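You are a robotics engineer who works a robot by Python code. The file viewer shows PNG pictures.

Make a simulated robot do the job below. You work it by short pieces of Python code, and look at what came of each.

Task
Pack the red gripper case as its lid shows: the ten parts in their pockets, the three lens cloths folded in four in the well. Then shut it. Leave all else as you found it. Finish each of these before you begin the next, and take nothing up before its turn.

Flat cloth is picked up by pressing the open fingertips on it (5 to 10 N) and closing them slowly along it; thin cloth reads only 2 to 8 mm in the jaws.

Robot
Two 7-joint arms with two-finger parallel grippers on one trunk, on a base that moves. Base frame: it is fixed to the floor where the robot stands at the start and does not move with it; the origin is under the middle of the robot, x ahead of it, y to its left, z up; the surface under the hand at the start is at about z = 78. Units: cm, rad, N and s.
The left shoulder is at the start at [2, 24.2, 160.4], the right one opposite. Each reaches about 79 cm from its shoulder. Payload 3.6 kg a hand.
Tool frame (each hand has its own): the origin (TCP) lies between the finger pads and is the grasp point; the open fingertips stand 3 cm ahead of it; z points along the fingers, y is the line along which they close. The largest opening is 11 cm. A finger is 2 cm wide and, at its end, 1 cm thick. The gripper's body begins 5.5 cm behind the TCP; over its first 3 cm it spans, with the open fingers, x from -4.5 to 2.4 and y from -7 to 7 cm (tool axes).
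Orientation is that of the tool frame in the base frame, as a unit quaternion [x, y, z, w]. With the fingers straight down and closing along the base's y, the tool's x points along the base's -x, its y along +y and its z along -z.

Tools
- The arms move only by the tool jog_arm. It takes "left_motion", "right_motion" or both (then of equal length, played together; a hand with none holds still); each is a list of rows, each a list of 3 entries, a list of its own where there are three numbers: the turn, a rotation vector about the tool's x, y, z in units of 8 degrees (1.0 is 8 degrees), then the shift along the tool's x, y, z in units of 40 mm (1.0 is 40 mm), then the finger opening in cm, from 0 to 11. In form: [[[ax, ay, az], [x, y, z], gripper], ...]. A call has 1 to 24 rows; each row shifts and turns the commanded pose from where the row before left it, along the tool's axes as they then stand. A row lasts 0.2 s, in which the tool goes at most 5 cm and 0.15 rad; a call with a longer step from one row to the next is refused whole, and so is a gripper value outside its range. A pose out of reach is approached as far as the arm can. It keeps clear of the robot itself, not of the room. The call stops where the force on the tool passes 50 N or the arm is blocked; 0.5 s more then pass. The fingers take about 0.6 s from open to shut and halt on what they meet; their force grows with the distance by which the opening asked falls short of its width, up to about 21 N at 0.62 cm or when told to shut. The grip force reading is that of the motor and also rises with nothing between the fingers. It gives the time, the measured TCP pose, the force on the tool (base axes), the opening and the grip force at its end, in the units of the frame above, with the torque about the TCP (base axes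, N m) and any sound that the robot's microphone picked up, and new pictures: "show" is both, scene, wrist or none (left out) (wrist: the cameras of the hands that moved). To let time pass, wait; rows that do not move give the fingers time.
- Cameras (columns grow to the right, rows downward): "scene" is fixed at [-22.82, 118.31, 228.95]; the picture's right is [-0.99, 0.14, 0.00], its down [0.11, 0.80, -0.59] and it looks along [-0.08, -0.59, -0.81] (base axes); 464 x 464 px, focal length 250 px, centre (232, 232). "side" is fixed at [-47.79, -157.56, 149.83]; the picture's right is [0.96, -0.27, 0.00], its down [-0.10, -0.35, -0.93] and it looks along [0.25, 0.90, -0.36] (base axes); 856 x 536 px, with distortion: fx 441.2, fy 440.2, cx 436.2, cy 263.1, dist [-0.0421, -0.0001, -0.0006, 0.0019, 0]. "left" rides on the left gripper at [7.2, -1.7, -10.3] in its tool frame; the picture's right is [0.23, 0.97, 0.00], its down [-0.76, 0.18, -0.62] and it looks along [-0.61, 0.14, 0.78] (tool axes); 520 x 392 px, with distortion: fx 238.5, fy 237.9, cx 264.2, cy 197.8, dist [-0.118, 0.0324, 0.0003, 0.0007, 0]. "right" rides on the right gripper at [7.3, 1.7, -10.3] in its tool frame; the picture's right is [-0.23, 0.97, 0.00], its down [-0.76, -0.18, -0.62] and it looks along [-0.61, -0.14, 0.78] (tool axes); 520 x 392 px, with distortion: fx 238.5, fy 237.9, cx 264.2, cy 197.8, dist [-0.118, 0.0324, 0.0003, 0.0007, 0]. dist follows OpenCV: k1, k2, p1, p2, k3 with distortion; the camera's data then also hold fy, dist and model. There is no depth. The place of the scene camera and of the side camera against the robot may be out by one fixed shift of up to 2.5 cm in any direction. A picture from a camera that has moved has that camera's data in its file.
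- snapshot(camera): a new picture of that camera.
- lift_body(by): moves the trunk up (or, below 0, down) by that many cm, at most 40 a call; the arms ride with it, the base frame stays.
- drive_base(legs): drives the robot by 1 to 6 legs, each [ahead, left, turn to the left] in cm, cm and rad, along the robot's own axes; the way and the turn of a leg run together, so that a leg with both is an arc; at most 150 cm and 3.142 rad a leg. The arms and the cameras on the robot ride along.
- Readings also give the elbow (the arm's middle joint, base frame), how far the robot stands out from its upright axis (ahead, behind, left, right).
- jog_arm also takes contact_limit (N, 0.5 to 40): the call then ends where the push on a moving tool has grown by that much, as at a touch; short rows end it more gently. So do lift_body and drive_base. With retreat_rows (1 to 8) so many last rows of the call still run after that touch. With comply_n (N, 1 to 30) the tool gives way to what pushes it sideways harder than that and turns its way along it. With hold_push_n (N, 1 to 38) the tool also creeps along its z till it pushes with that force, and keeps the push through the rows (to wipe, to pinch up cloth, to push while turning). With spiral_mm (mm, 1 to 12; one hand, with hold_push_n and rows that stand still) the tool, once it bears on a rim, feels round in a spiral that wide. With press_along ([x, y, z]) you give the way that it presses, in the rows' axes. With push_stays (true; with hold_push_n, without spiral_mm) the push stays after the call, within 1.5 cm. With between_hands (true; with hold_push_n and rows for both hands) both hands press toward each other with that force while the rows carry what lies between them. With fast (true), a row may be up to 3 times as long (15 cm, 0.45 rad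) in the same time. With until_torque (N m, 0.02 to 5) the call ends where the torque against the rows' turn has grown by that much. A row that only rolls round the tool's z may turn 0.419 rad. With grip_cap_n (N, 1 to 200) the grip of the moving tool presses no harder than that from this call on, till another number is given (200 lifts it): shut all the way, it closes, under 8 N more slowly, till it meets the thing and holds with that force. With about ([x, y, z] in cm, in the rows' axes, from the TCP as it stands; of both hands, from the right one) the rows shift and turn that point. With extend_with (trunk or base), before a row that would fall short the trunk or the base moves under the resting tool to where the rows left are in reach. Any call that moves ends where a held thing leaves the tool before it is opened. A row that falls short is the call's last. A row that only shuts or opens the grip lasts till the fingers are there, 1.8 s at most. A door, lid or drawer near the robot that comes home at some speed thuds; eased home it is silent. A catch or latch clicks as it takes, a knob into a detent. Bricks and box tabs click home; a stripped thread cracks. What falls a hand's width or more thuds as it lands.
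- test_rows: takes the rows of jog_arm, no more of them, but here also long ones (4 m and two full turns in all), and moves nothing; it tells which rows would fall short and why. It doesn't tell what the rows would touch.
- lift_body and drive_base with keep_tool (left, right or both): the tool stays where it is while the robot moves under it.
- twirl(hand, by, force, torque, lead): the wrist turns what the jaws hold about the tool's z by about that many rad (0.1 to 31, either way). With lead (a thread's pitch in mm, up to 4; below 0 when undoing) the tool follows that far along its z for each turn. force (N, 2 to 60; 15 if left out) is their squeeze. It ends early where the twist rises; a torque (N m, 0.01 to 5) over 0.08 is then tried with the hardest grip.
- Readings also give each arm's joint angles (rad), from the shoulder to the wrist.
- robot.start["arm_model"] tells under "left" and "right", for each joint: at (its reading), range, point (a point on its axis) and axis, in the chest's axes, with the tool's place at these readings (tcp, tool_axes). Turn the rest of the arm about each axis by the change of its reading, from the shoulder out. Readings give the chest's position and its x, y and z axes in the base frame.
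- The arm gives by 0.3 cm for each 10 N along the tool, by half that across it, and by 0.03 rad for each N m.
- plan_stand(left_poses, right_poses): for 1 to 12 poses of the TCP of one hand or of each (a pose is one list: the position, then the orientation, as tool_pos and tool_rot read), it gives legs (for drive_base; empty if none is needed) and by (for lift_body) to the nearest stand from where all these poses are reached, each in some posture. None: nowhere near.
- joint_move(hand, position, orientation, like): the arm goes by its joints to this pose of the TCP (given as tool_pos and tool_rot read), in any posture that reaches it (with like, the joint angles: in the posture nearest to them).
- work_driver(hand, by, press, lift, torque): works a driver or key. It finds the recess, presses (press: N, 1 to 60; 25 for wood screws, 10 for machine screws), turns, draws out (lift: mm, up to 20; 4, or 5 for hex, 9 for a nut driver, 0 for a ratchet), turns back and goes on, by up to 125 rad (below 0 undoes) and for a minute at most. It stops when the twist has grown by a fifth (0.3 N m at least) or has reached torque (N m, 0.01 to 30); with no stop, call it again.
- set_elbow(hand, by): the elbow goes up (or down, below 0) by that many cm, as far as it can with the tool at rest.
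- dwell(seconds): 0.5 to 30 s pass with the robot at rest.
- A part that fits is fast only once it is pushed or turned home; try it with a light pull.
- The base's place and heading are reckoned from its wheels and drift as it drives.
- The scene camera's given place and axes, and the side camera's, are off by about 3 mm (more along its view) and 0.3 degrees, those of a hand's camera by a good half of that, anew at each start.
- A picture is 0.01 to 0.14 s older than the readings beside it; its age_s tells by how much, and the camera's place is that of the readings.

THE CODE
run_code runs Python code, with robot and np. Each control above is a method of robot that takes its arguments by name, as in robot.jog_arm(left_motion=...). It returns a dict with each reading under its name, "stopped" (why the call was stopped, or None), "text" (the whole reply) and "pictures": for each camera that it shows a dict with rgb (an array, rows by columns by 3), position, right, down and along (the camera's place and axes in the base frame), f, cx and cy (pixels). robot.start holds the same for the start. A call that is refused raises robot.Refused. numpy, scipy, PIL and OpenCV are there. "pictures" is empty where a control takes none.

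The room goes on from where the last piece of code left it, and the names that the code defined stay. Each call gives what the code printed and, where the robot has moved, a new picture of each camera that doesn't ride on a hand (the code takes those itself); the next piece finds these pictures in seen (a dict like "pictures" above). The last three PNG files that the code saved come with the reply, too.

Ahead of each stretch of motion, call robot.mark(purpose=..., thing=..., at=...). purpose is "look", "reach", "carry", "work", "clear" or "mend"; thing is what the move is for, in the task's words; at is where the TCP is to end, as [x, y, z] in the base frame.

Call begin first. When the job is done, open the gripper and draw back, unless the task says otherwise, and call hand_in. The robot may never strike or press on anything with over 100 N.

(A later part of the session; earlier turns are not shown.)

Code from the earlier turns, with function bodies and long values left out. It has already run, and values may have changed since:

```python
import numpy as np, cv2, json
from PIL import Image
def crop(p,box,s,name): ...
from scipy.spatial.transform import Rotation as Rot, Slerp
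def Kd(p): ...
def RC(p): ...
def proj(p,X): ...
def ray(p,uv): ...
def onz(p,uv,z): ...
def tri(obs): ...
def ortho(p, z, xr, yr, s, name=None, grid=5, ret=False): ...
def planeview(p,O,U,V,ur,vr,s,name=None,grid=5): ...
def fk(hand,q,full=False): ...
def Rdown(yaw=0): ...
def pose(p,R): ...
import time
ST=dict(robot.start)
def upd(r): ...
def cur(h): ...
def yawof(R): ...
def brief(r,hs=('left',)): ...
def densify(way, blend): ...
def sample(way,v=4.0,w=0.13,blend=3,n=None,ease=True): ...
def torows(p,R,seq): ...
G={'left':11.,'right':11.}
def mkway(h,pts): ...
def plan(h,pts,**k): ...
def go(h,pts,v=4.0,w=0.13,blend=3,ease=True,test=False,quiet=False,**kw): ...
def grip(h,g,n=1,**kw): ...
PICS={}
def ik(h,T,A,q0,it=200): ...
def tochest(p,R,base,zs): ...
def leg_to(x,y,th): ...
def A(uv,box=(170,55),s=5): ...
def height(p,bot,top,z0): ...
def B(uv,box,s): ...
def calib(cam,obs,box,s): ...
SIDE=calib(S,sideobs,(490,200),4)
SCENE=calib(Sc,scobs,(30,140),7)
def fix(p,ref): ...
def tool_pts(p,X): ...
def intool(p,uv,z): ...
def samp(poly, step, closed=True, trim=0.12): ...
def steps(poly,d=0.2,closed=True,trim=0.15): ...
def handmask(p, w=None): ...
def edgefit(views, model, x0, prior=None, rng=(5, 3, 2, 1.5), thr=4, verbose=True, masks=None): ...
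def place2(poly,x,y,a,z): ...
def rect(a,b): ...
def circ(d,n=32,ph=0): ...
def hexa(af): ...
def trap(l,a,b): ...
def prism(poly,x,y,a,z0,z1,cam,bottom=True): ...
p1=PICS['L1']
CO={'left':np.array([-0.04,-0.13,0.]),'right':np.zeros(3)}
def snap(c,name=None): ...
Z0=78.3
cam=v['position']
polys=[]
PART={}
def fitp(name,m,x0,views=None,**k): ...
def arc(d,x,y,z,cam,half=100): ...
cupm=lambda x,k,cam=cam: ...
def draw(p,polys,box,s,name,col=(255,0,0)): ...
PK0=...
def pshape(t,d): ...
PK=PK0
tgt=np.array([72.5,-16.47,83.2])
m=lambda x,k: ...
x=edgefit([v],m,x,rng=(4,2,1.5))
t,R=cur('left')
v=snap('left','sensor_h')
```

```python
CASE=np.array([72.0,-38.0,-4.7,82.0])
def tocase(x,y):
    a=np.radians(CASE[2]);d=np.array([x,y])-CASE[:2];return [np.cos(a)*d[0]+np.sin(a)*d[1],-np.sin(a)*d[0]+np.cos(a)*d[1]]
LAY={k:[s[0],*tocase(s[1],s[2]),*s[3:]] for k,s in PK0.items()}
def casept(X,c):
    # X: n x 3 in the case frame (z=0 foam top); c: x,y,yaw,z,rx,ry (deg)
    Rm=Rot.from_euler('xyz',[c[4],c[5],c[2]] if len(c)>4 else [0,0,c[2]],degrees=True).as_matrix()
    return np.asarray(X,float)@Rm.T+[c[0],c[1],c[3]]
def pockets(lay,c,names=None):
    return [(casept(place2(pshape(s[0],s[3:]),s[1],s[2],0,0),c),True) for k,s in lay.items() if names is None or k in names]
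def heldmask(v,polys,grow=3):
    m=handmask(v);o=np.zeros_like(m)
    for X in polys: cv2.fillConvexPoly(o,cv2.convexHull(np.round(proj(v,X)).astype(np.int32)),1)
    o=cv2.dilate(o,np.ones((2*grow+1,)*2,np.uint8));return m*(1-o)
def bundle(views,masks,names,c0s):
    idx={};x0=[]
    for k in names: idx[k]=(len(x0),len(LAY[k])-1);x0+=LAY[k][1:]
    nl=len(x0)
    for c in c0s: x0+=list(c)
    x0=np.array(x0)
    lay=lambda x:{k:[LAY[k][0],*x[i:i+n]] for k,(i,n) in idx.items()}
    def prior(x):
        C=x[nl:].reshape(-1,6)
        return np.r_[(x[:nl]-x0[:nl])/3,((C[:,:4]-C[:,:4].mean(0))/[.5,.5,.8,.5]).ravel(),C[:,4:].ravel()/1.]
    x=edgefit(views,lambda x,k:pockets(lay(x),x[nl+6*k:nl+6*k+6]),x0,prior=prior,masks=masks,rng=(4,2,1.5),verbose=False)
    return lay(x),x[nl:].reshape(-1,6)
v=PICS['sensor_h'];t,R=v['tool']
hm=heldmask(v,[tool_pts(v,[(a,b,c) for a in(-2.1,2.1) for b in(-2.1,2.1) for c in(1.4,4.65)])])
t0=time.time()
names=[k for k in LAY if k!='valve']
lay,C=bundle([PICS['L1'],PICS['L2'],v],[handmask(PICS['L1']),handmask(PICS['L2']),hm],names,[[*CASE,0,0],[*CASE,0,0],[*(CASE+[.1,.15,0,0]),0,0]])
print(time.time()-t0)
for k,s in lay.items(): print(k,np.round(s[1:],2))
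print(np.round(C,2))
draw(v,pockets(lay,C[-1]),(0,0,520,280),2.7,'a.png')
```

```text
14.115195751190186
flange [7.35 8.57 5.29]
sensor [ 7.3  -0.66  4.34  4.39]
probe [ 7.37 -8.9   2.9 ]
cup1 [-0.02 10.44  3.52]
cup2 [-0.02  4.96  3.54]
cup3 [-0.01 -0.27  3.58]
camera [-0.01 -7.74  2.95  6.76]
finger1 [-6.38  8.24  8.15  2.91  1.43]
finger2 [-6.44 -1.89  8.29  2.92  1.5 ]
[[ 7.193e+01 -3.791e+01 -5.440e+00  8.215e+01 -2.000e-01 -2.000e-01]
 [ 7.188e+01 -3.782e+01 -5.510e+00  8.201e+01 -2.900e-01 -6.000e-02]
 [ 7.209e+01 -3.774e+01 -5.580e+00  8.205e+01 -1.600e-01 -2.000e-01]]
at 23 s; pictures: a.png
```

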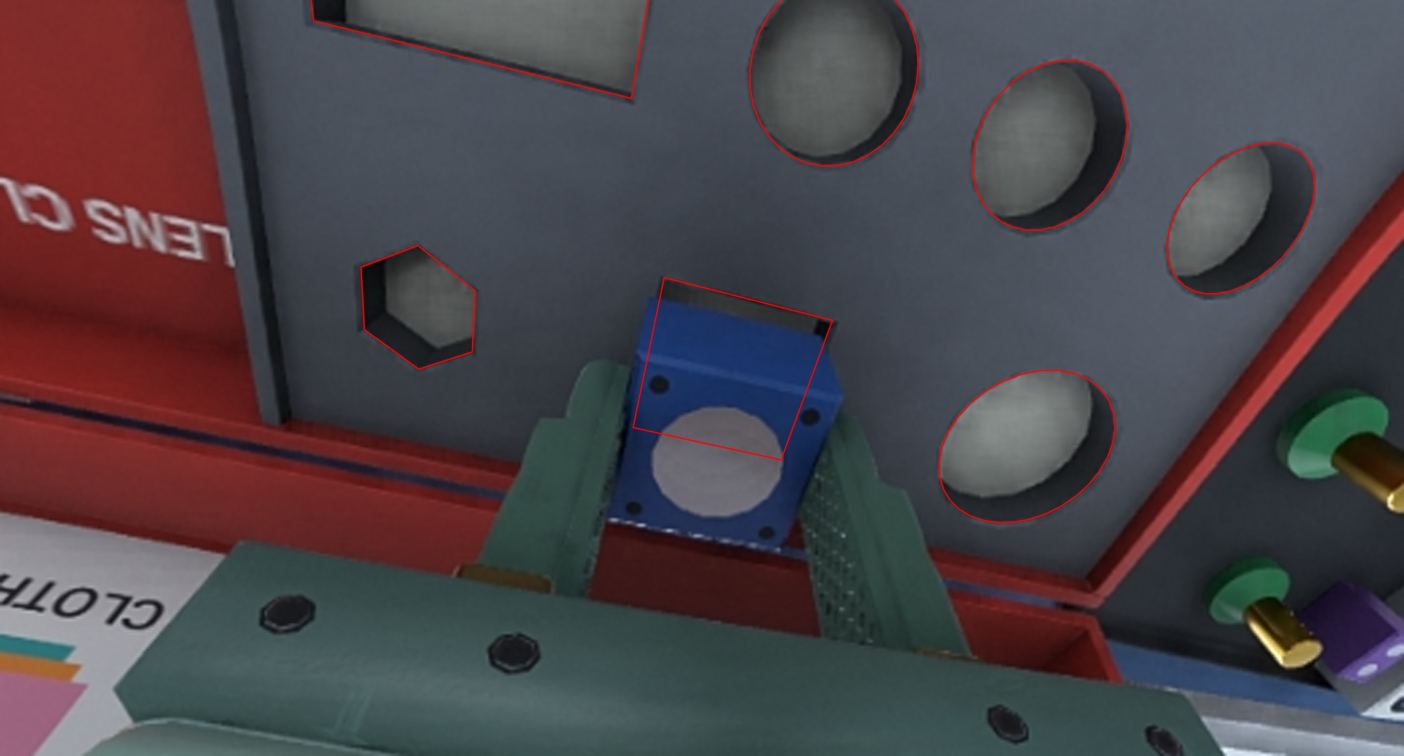

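```python
LAY.update(lay);CASE=np.array([72.05,-37.77,-5.5,82.05]);CT=np.array([-0.2,-0.15])
LAY['valve']=['r',-6.4,-9.7,2.05,3.25]
v=PICS['sensor_h'];t,R=v['tool']
m=lambda x,k: prism(rect(4.21,4.21),x[0],x[1],x[2],x[3]-x[4],x[3],v['position'],True)
x=edgefit([v],m,[t[0],t[1]-.05,-4.5,t[2]-1.42,3.2],rng=(3,2,1.5),masks=[np.ones((392,520))])
print('part',x,'tool',t, R.T@(np.array([x[0],x[1],x[3]])-t))
pc=casept([[LAY['sensor'][1],LAY['sensor'][2],0]],C[-1])[0];print('pocket',pc)
draw(v,m(x,0)+pockets(LAY,C[-1],['sensor']),(210,85,340,215),8,'a.png')
crop(v,(210,85,340,215),8,'b.png')
crop(v,(120,75,190,150),12,'c.png')
```

```text
fit [ 79.28 -39.42  -4.5   86.54   3.2 ] n 95 med 0.13 in 0.98
part [ 79.27654509 -39.42226182  -4.5026617   86.54480475   3.20232963] tool [ 79.36 -39.38  87.83] [ 0.08010681 -0.04350084  1.28536695]
pocket [ 79.28492596 -39.11147151  82.07405418]
at 23 s; pictures: a.png, b.png, c.png
```

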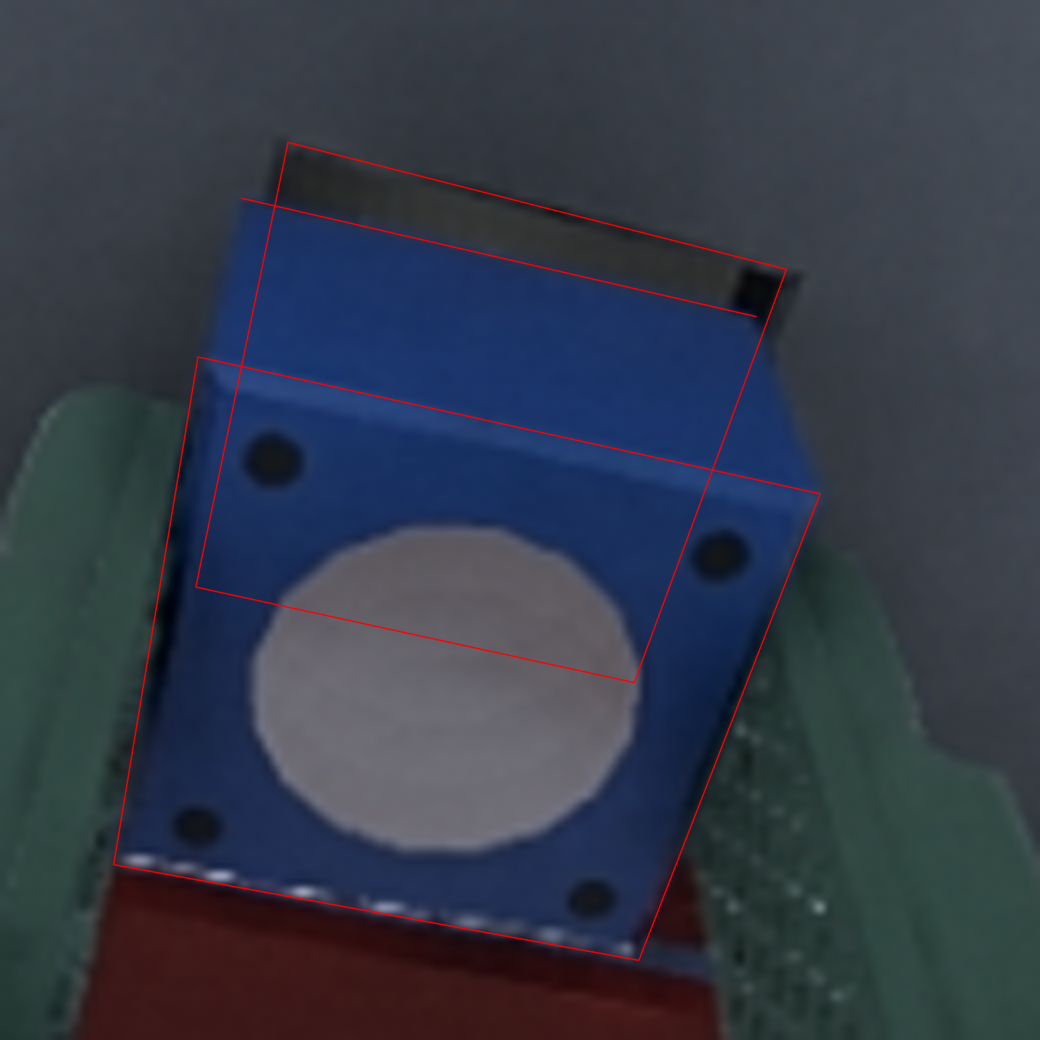

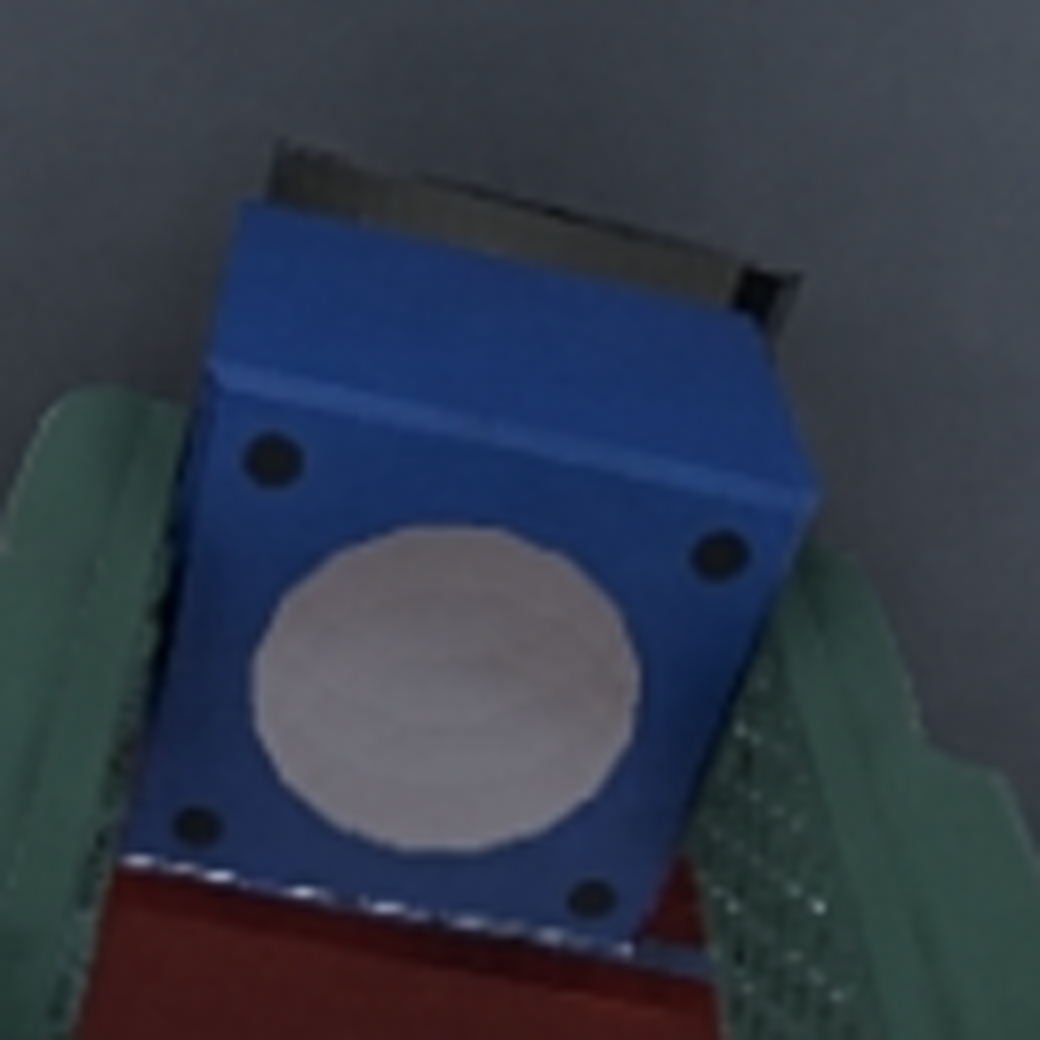

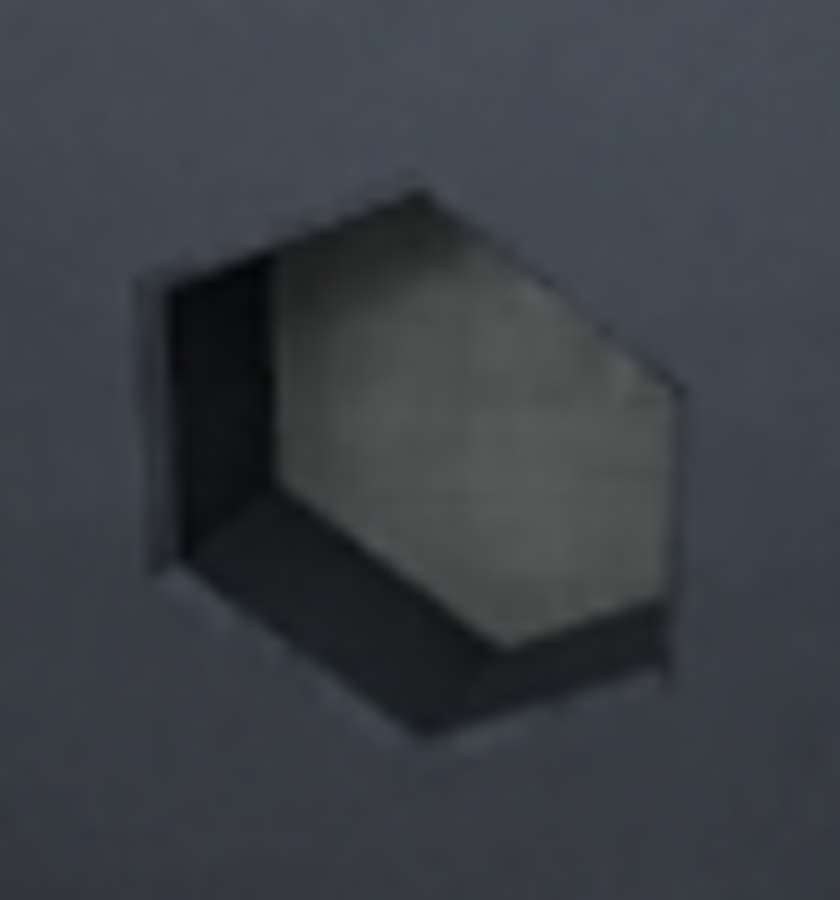

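```python
def insert(d,dyaw,zend,pre=0.6,lim=6):
    t,R=cur('left');R2=Rot.from_euler('z',dyaw,degrees=True).as_matrix()@R
    a=t+[d[0],d[1],-pre];seq=[(a,R2,G['left'])]
    n=max(2,int(np.ceil((a[2]-zend)/0.45)))
    for s in np.linspace(0,1,n+1)[1:]: seq.append((a+[0,0,(zend-a[2])*s],R2,G['left']))
    r=upd(robot.jog_arm(left_motion=torows(t,R,seq),contact_limit=lim));brief(r);return r
r=insert((0.0,0.3),-1.05,85.05)
v=snap('left','sensor_in');crop(v,(100,30,440,250),4,'a.png')
```

```text
t=24.7 stop=stopped in row 6 (left hand): the force on the tool changed by as much as was asked; the commanded pose now lies on the row's line, as far along as the tool got | left p=[ 79.35 -39.15  85.25] yaw=-5.5 z=[ 0.002 -0.002 -1.   ] F=[0.4, 0.5, -1.7] w=4.14 g=18.7 el=[68.5, -13.6, 112.61] q=[ 0.51  0.9  -0.65  1.28  1.48 -1.58  1.63] ["left joints allow a turn about the tool's z of: [4.538, -1.396]", 'stops so far: 1', "stopped in row 6 (left hand): the force on the tool changed by as much as was asked; the commanded pose now lies on the row's line, as far along as the tool got"]
at 25 s; pictures: scene, side, a.png
```

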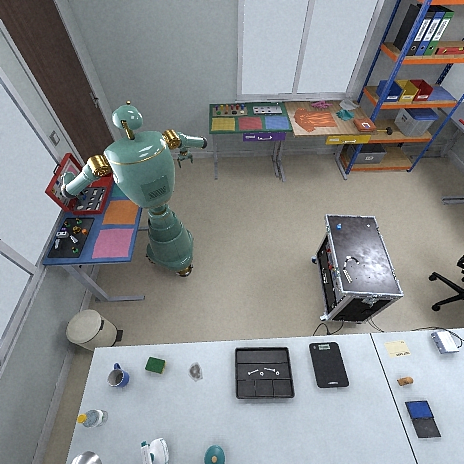

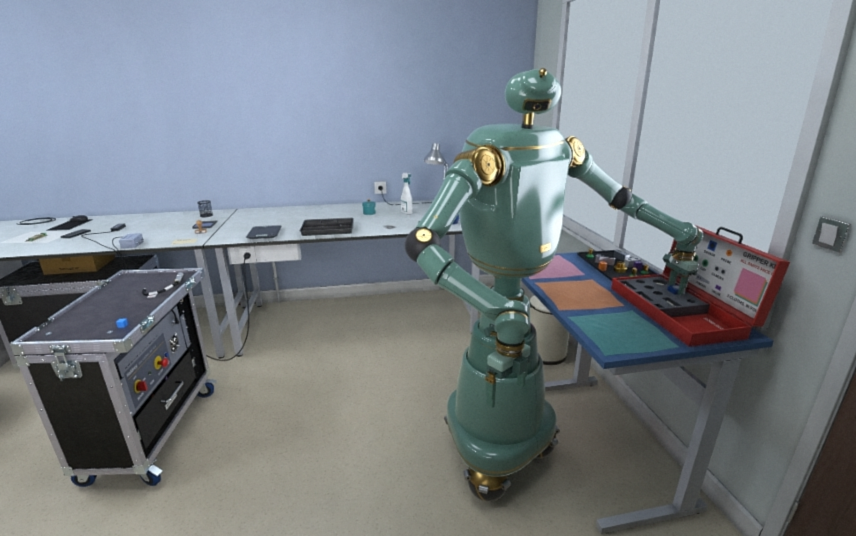

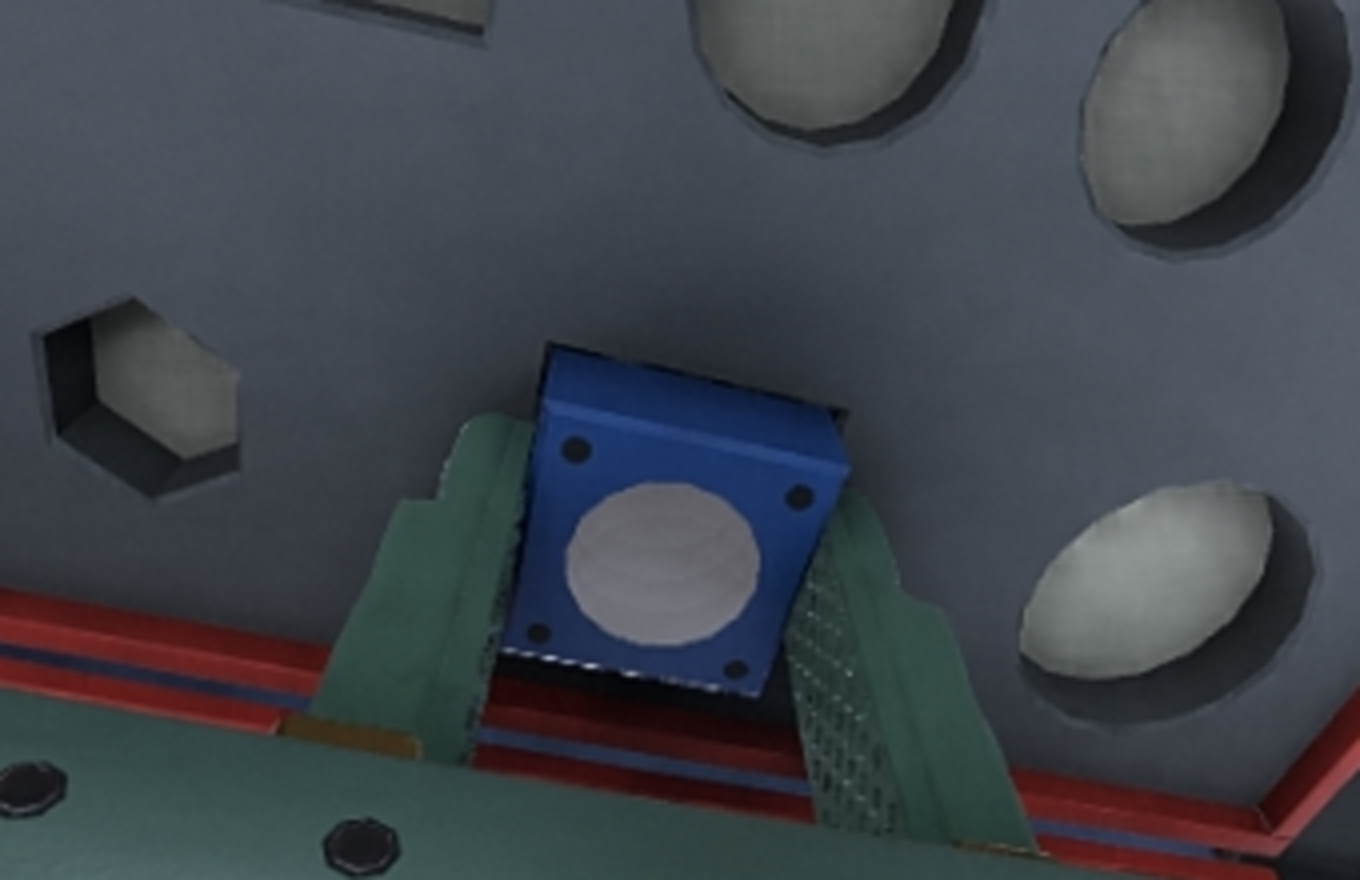

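```python
def release(name,g,up=3.0):
    t,R=cur('left');robot.mark(purpose='clear',thing=name,at=list(t+[0,0,up]))
    seq=[(t+[0,0,0],R,g),(t+[0,0,.1],R,g),(t+[0,0,up*.45],R,g),(t+[0,0,up],R,g)]
    r=upd(robot.jog_arm(left_motion=torows(t,R,seq)));G['left']=g;brief(r);return snap('left',name+'_done')
def reach(name,xy,yaw,g,z=83.35,zt=89.5,via=None,test=False):
    t,R=cur('left');tgt=np.array([xy[0],xy[1],z]);d=tgt[:2]-t[:2];d/=np.linalg.norm(d)
    pts=[([*(t[:2]+d*2),zt+.3],)]+(via or [])+[([xy[0],xy[1],zt],yaw,g),(tgt,)]
    if test: return go('left',pts,v=4,blend=2.2,test=True)
    robot.mark(purpose='reach',thing=name,at=list(tgt))
    go('left',pts,v=4,blend=2.2);return snap('left',name+'_g0')
v=release('sensor',5.2);crop(v,(100,30,440,250),3,'a.png')
vv=PICS['sensor_g0'];mp=lambda x,k: prism(hexa(x[3]),x[0],x[1],x[2],x[4]-3.2,x[4],vv['position'])
xp=edgefit([vv],mp,[72.07,-5.2,24,2.75,81.7],rng=(4,2,1.5),prior=lambda x:np.array([(x[4]-81.75)/.02]))
v=reach('probe',(72.0,-5.15),24,4.4)
mp=lambda x,k: prism(hexa(x[3]),x[0],x[1],x[2],x[4]-3.2,x[4],v['position'])
xp=edgefit([v],mp,xp,rng=(6,4,2,1.5))
draw(v,mp(xp,0),(150,70,390,250),5,'b.png')
```

```text
t=26.2 stop=None | left p=[ 79.31 -39.09  88.32] yaw=-5.5 z=[ 0.002 -0.002 -1.   ] F=[0.1, -0.1, 0.0] w=5.17 g=0.2 el=[69.3, -12.68, 113.97] q=[ 0.52  0.96 -0.64  1.38  1.55 -1.66  1.7 ] ["left joints allow a turn about the tool's z of: [4.712, -1.222]", 'stops so far: 1']
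fit [72.   -5.16 25.34  2.77 81.75] n 57 med 0.11 in 0.98
t=29.1 stop=None | left p=[72.1  -5.08 83.2 ] yaw=23.7 z=[-0.002 -0.002 -1.   ] F=[0.0, -0.2, 0.2] w=4.56 g=0.0 el=[71.1, -0.7, 130.83] q=[-0.01  1.68 -1.34  1.81  0.92 -0.23  2.33] ["left joints allow a turn about the tool's z of: [6.283, -0.698]", 'stops so far: 1']
fit [72.03 -5.14 24.09  2.81 81.63] n 53 med 0.13 in 0.98
at 29 s; pictures: scene, side, a.png, b.png
```

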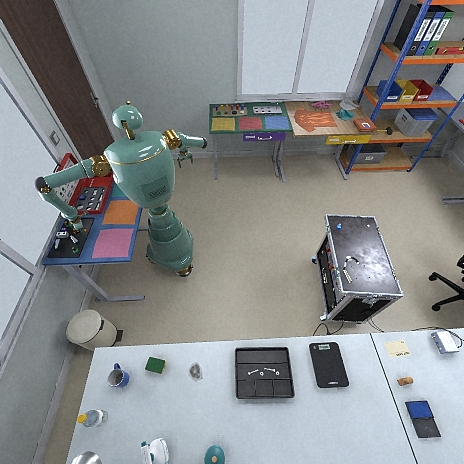

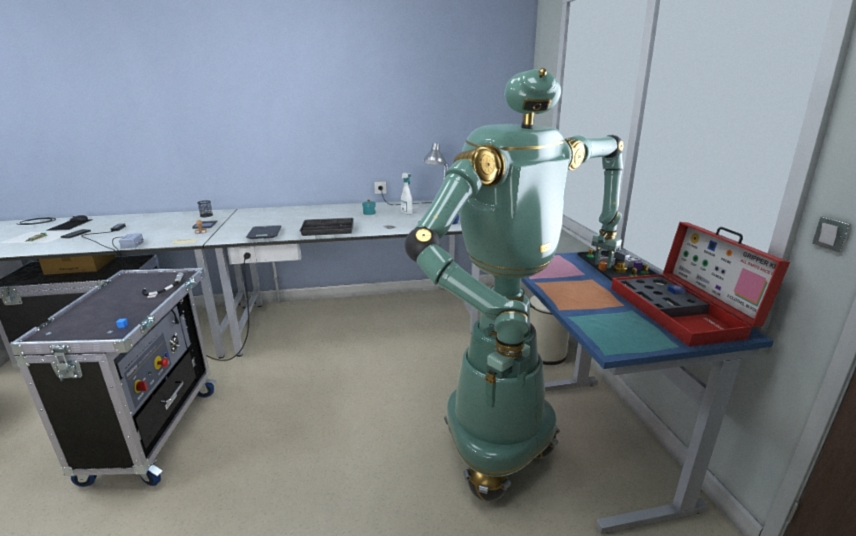

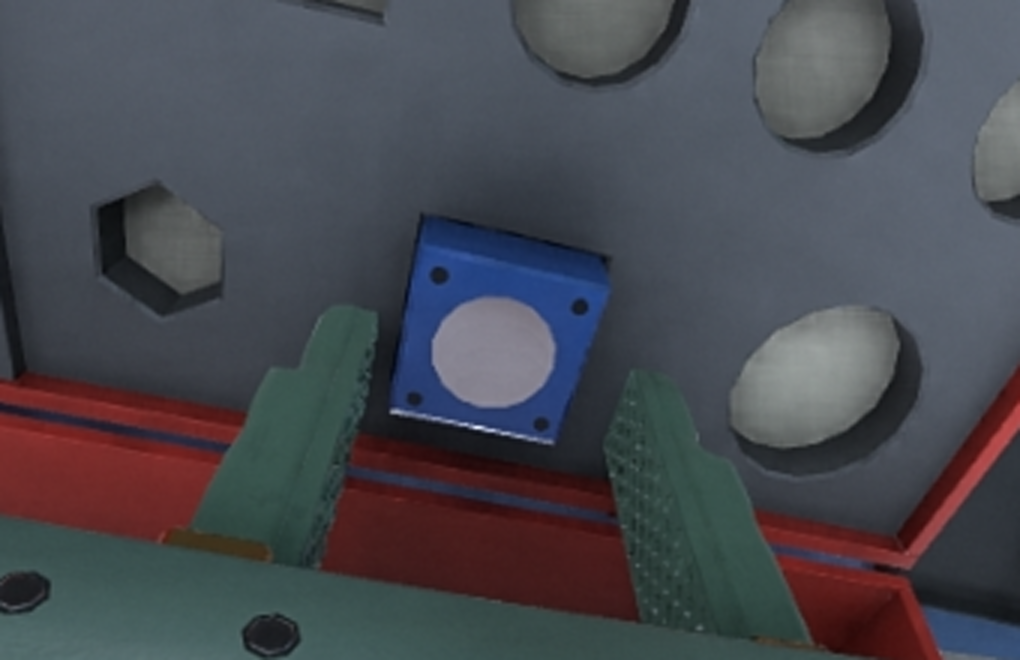

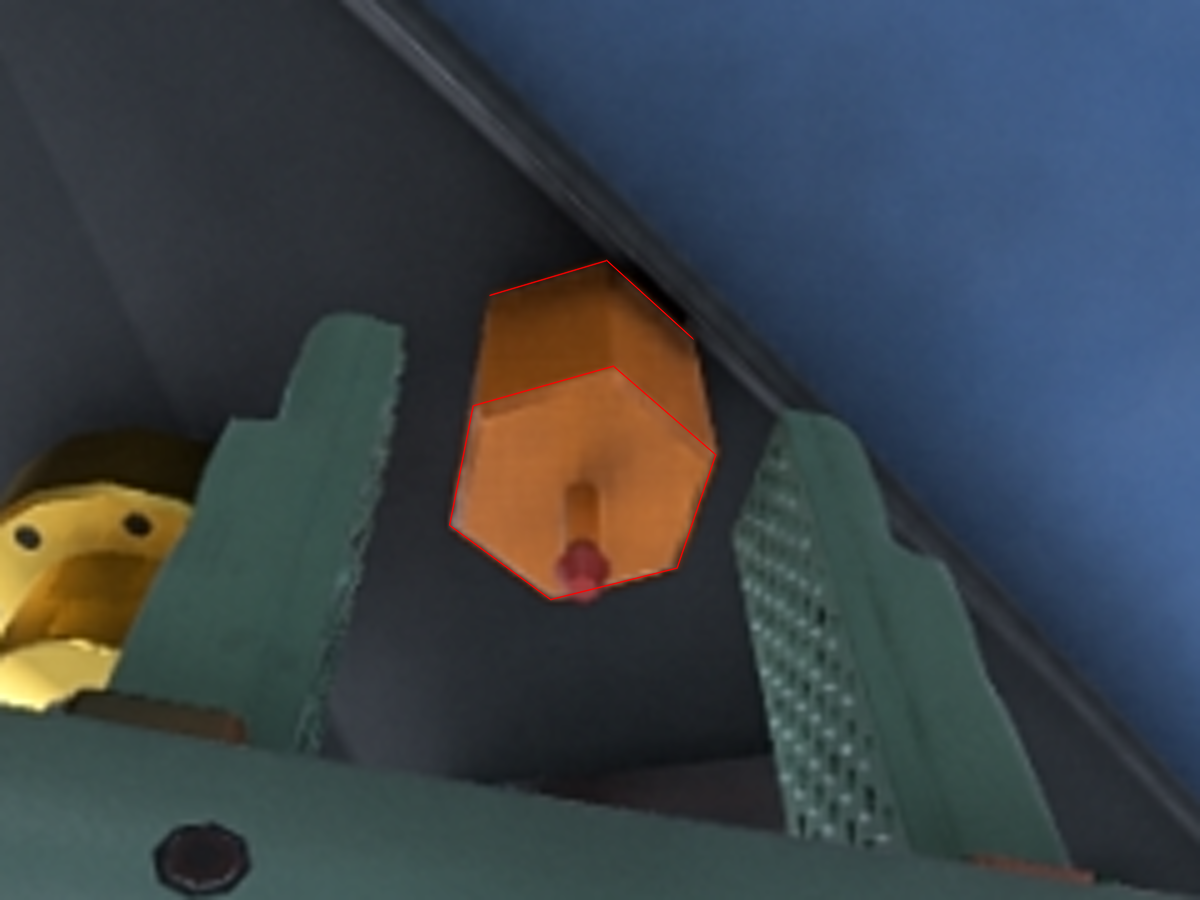

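```python
def pocket_xy(name,c=None):
    c=np.r_[CASE,CT] if c is None else c
    return casept([[LAY[name][1],LAY[name][2],0]],c)[0]
def carry(name,pk,yaw,off=(0,0),zt=90.5,zh=87.6,via=None,test=False):
    t,R=cur('left');q=pocket_xy(pk);q=q[:2]-(Rdown(np.radians(yaw))@np.array([off[0],off[1],0]))[:2]
    pts=[([t[0],t[1],zt],)]+(via or [])+[([q[0],q[1],zt],yaw),([q[0],q[1],zh],)]
    if test: return go('left',pts,v=4,blend=2.2,test=True)
    robot.mark(purpose='carry',thing=name,at=[q[0],q[1],85.3])
    go('left',pts,v=4,blend=[2.5]+[4]*len(via or [])+[2.]);return snap('left',name+'_h')
def fitcase(v,mask,names=None,c0=None,rng=(6,4,2,1.5)):
    c0=np.r_[CASE,CT] if c0 is None else c0
    return edgefit([v],lambda x,k:pockets(LAY,x,names),c0,prior=lambda x:(x-c0)/[.5,.5,.5,.15,.3,.3],masks=[mask],rng=rng)
def hull_of(poly,x,y,a,z0,z1): return np.r_[place2(poly,x,y,a,z0),place2(poly,x,y,a,z1)]
r=grip('left',1.9)
v=carry('probe','probe',-5.5)
t,R=v['tool']
mp=lambda x,k: prism(hexa(2.8),x[0],x[1],x[2],x[3]-3.2,x[3],v['position'])
xp=edgefit([v],mp,[t[0]-.05,t[1],-5.5,t[2]-1.5],rng=(4,2,1.5),masks=[np.ones((392,520))])
c=fitcase(v,heldmask(v,[hull_of(hexa(2.8),*xp[:3],xp[3]-3.2,xp[3])]),['probe','cup1','cup2','cup3','camera','flange'])
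print('pocket',pocket_xy('probe',c),'d',pocket_xy('probe',c)[:2]-xp[:2],c[2]-xp[2],'top in tool',t[2]-xp[3])
draw(v,mp(xp,0)+pockets(LAY,c),(100,0,520,260),3.3,'a.png')
```

```text
t=29.7 stop=None | left p=[72.12 -5.11 83.28] yaw=23.7 z=[-0.002 -0.002 -1.   ] F=[0.4, -0.2, 0.1] w=2.70 g=17.3 el=[71.09, -0.7, 130.91] q=[-0.01  1.68 -1.34  1.81  0.93 -0.23  2.32] ["left joints allow a turn about the tool's z of: [6.283, -0.698]", 'stops so far: 1']
t=33.7 stop=None | left p=[ 78.68 -47.25  87.61] yaw=-5.3 z=[ 0.006  0.002 -1.   ] F=[-0.4, -0.1, -0.5] w=2.70 g=17.1 el=[66.71, -21.31, 111.79] q=[ 0.72  0.68 -0.63  1.08  1.41 -1.75  1.67] ["left joints allow a turn about the tool's z of: [4.538, -1.396]", 'stops so far: 1']
fit [ 78.74 -47.26   2.49  85.79] n 44 med 0.53 in 0.68
fit [ 72.1  -37.68  -5.93  81.94   0.14  -0.44] n 174 med 0.32 in 0.76
pocket [ 78.50958095 -47.29370187  81.97753642] d [-0.23363785 -0.03575756] -8.414326745757565 top in tool 1.8167275427936858
at 34 s; pictures: scene, side, a.png
```

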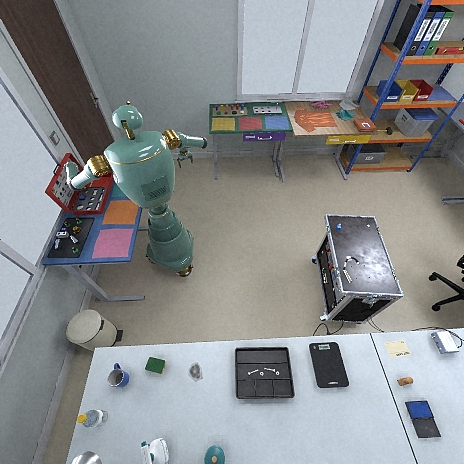

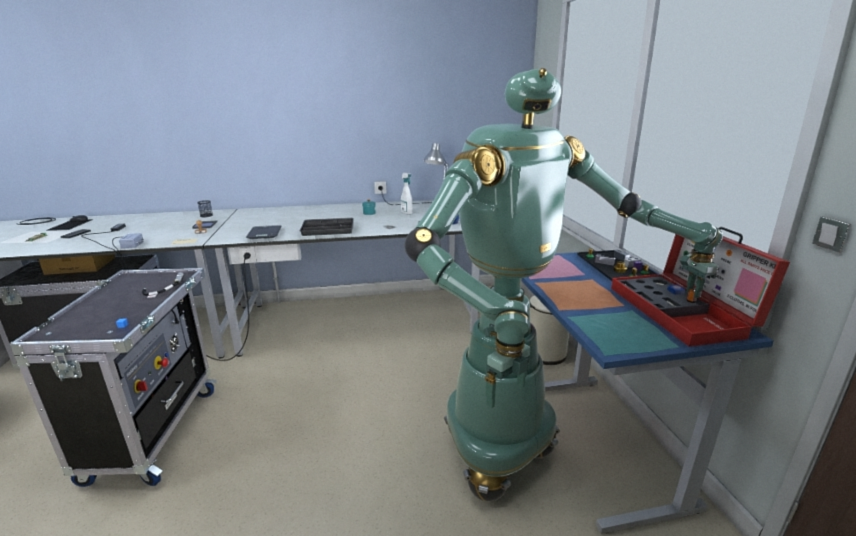

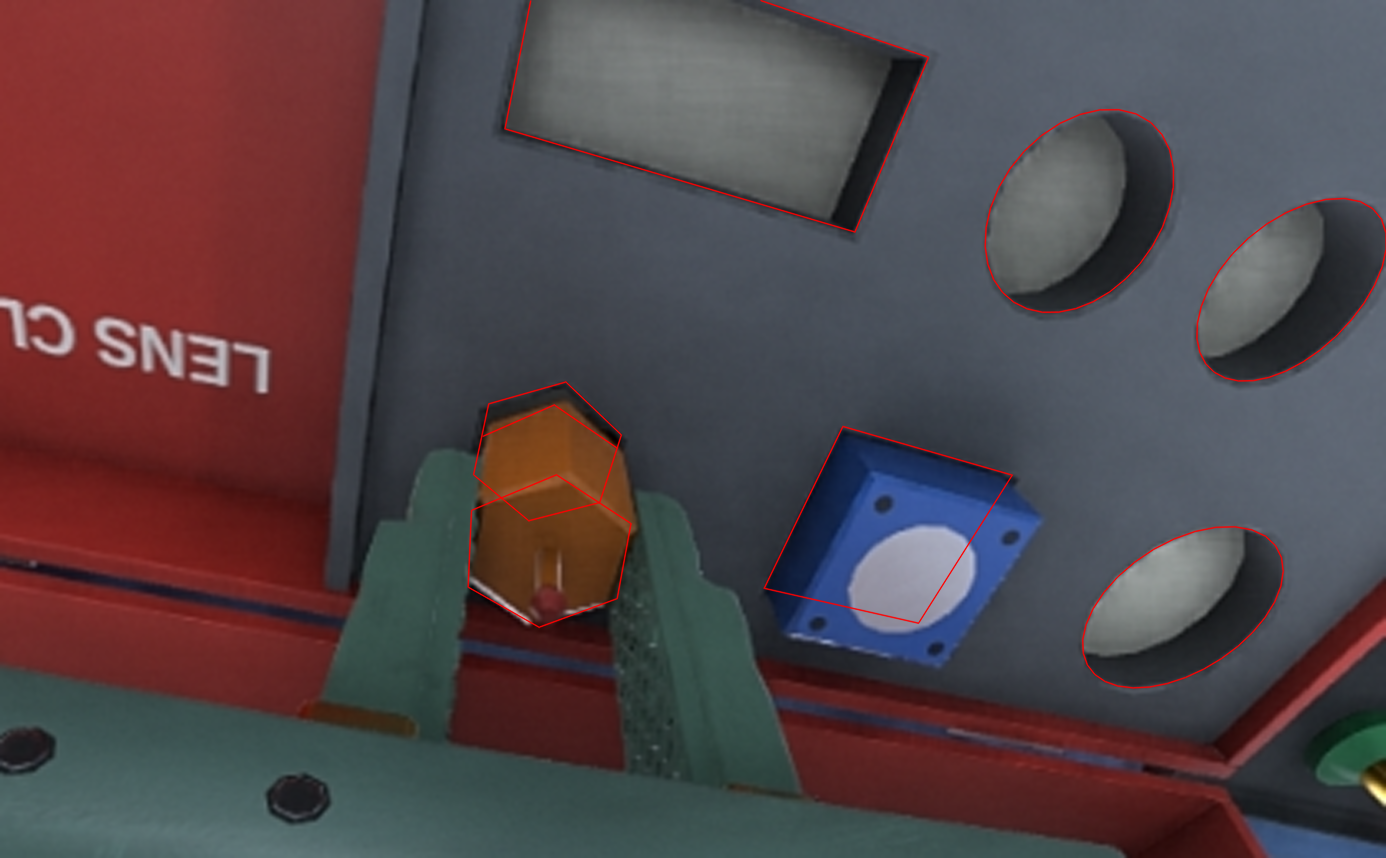

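```python
xp=edgefit([v],mp,[t[0]-.09,t[1],-5.3,t[2]-1.6],rng=(2,1.5),masks=[np.ones((392,520))],prior=lambda x:np.array([(x[2]+5.3)/.1,(x[3]-t[2]+1.6)/.01]))
def sensmask(vv): return heldmask(vv,[hull_of(rect(4.5,4.5),*pocket_xy('sensor')[:2],-5.5,82,83.9)],2)
mh=heldmask(v,[hull_of(hexa(2.8),*xp[:3],xp[3]-3.2,xp[3])],2)*sensmask(v)
names=['probe','cup1','cup2','cup3','camera','flange']
vs=[PICS['L1'],PICS['sensor_h'],PICS['sensor_done'],v]
lay,C=bundle(vs,[handmask(vs[0]),hm,sensmask(vs[2]),mh],names,[[71.93,-37.91,-5.44,82.15,-.2,-.2]]+[[72.09,-37.74,-5.58,82.05,-.16,-.2]]*3)
for k,s in lay.items(): print(k,np.round(s[1:],2))
print(np.round(C,2).tolist())
pc=casept([[lay['probe'][1],lay['probe'][2],0]],C[-1])[0];print(pc,pc[:2]-xp[:2])
draw(v,mp(xp,0)+pockets(lay,C[-1]),(220,100,320,200),10,'a.png')
```

```text
fit [ 78.55 -47.26  -5.3   86.01] n 61 med 0.23 in 0.89
probe [ 7.32 -8.83  2.88]
cup1 [ 0.02 10.41  3.5 ]
cup2 [0.01 4.92 3.5 ]
cup3 [ 0.01 -0.24  3.51]
camera [-0.05 -7.73  2.84  6.79]
flange [7.35 8.52 5.25]
[[71.89, -37.86, -5.5, 82.22, -0.55, -0.09], [72.06, -37.75, -5.55, 82.17, -0.4, -0.22], [72.05, -37.73, -5.56, 82.17, -0.41, -0.31], [72.09, -37.78, -5.57, 82.1, 0.14, 0.12]]
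[ 78.51807994 -47.27641109  82.06379082] [-0.02819837 -0.0160401 ]
at 34 s; pictures: a.png
```

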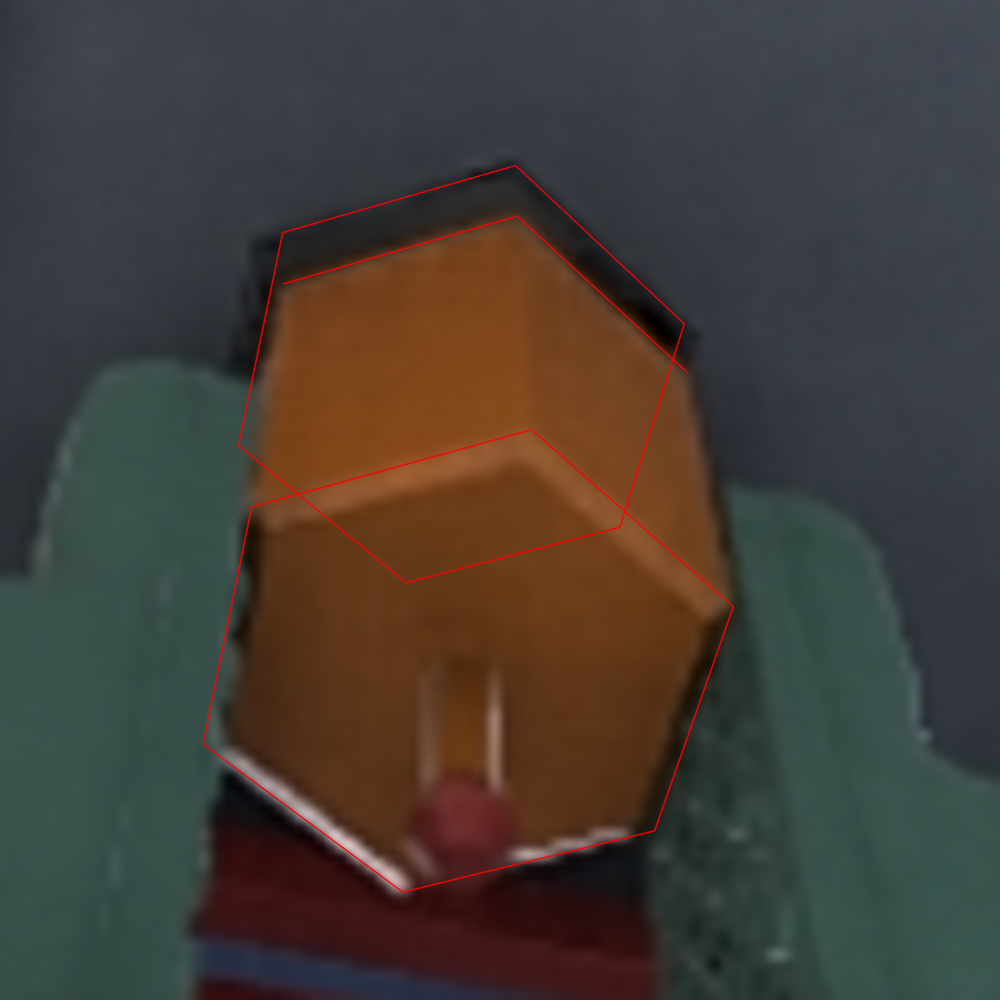

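```python
LAY.update(lay);CASE=np.array([72.07,-37.76,-5.55,82.12]);CT=np.array([-0.15,-0.05])
r=insert((-0.0,-0.04),-0.2,85.15,pre=0.4)
v=snap('left','probe_in');crop(v,(100,30,440,250),4,'a.png')
```

```text
t=35.8 stop=stopped in row 6 (left hand): the force on the tool changed by as much as was asked; the commanded pose now lies on the row's line, as far along as the tool got | left p=[ 78.73 -47.4   85.46] yaw=-5.3 z=[ 0.006 -0.    -1.   ] F=[0.5, -0.1, 1.6] w=2.70 g=17.4 el=[66.01, -22.2, 111.2] q=[ 0.72  0.64 -0.63  1.    1.36 -1.68  1.6 ] ["left joints allow a turn about the tool's z of: [4.538, -1.396]", 'stops so far: 1', "stopped in row 6 (left hand): the force on the tool changed by as much as was asked; the commanded pose now lies on the row's line, as far along as the tool got"]
at 36 s; pictures: scene, side, a.png
```

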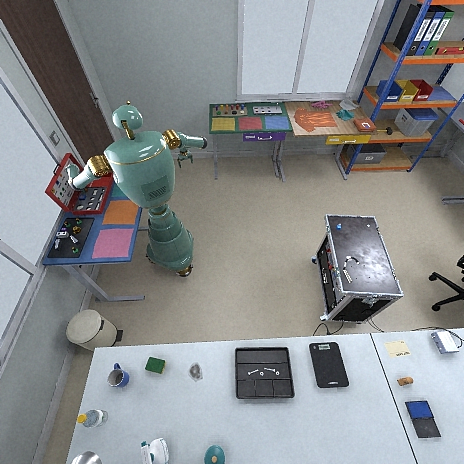

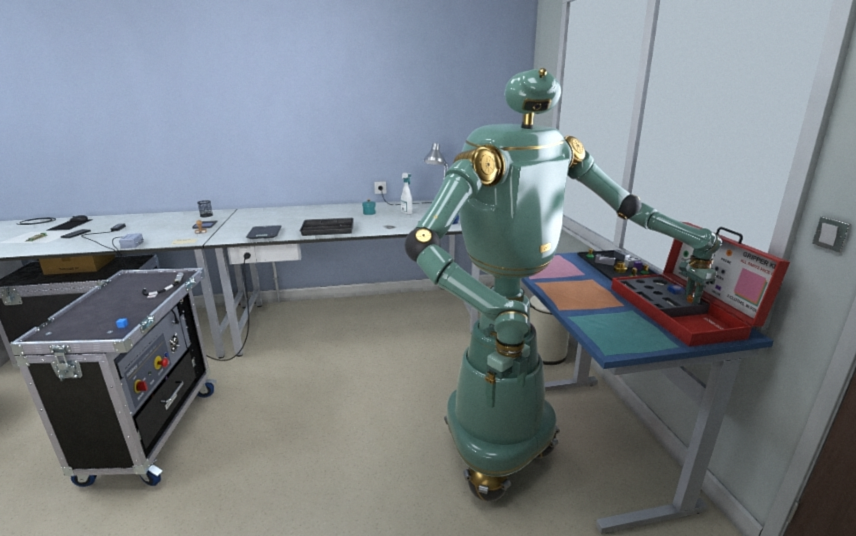

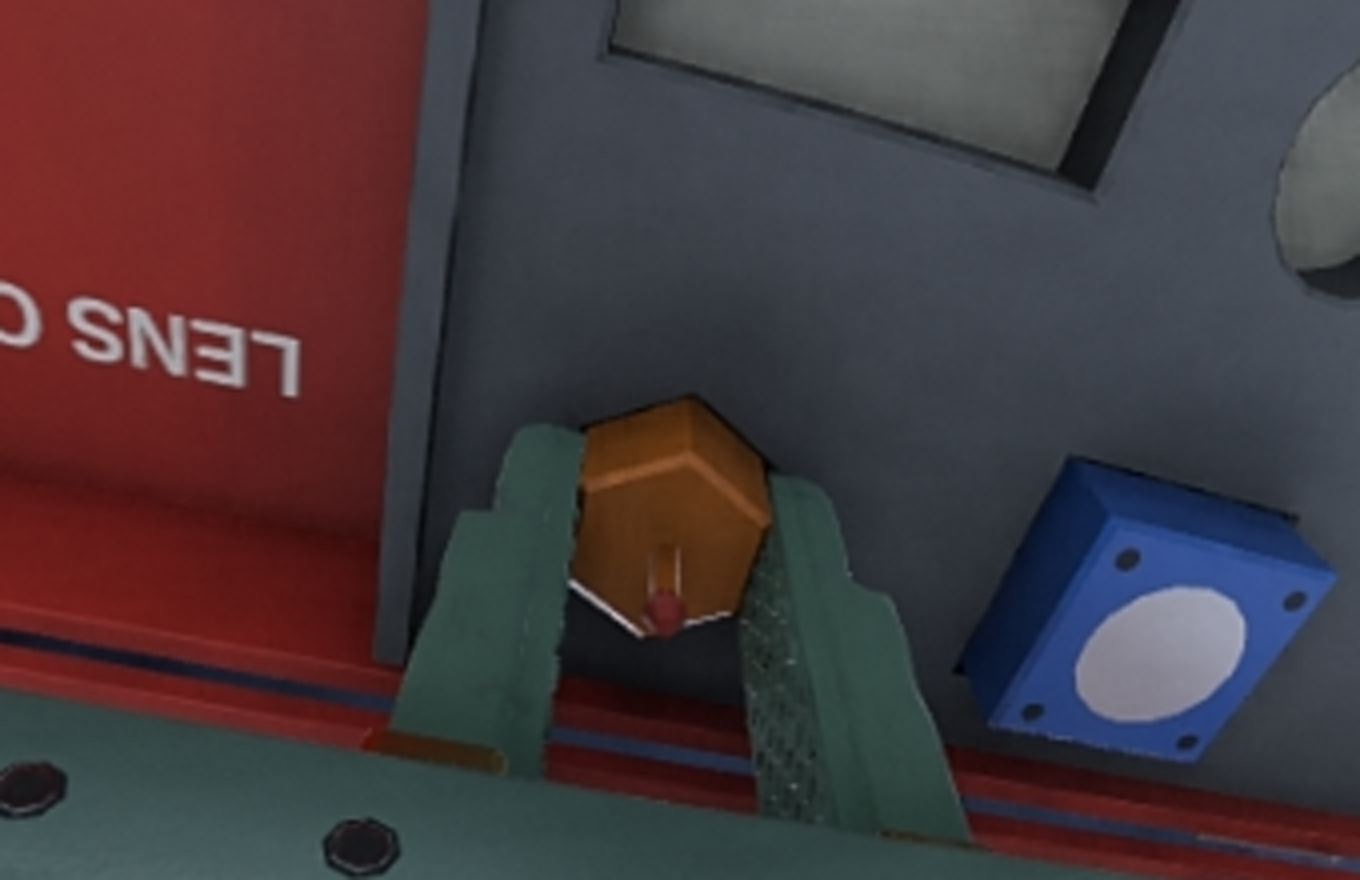

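```python
v=release('probe',3.7,up=3.6);crop(v,(100,30,440,250),3,'a.png')
v=reach('flange',(79.05,-8.27),-5.5,4.9,z=83.4)
def flm(v): return lambda x,k: [(place2(circ(x[2],24),x[0],x[1],0,x[4]),True),arc(x[3],x[0],x[1],x[4]-x[5],v['position'],100)]
xf=edgefit([v],flm(v),[79.05,-8.27,3.2,5.15,81.6,2.1],rng=(5,3,2,1.5),prior=lambda x:np.array([(x[4]-81.6)/.05]))
draw(v,flm(v)(xf,0),(150,70,390,250),5,'b.png')
```

```text
t=37.1 stop=None | left p=[ 78.68 -47.28  89.04] yaw=-5.3 z=[ 0.006 -0.    -1.   ] F=[0.2, -0.2, -0.1] w=3.69 g=0.0 el=[67.1, -21.0, 112.11] q=[ 0.72  0.7  -0.62  1.13  1.44 -1.8   1.71] ["left joints allow a turn about the tool's z of: [4.712, -1.222]", 'stops so far: 1']
t=40.1 stop=None | left p=[79.23 -8.23 83.41] yaw=-5.8 z=[-0.002  0.002 -1.   ] F=[0.4, -0.3, 0.2] w=4.90 g=0.1 el=[71.4, -1.61, 129.5] q=[-0.3   1.64 -0.88  1.58  1.83 -0.39  0.99] ["left joints allow a turn about the tool's z of: [4.014, -2.793]", 'stops so far: 1']
fit [78.94 -8.18  3.39  5.43 81.6   2.26] n 38 med 0.14 in 0.87
at 40 s; pictures: scene, side, a.png, b.png
```

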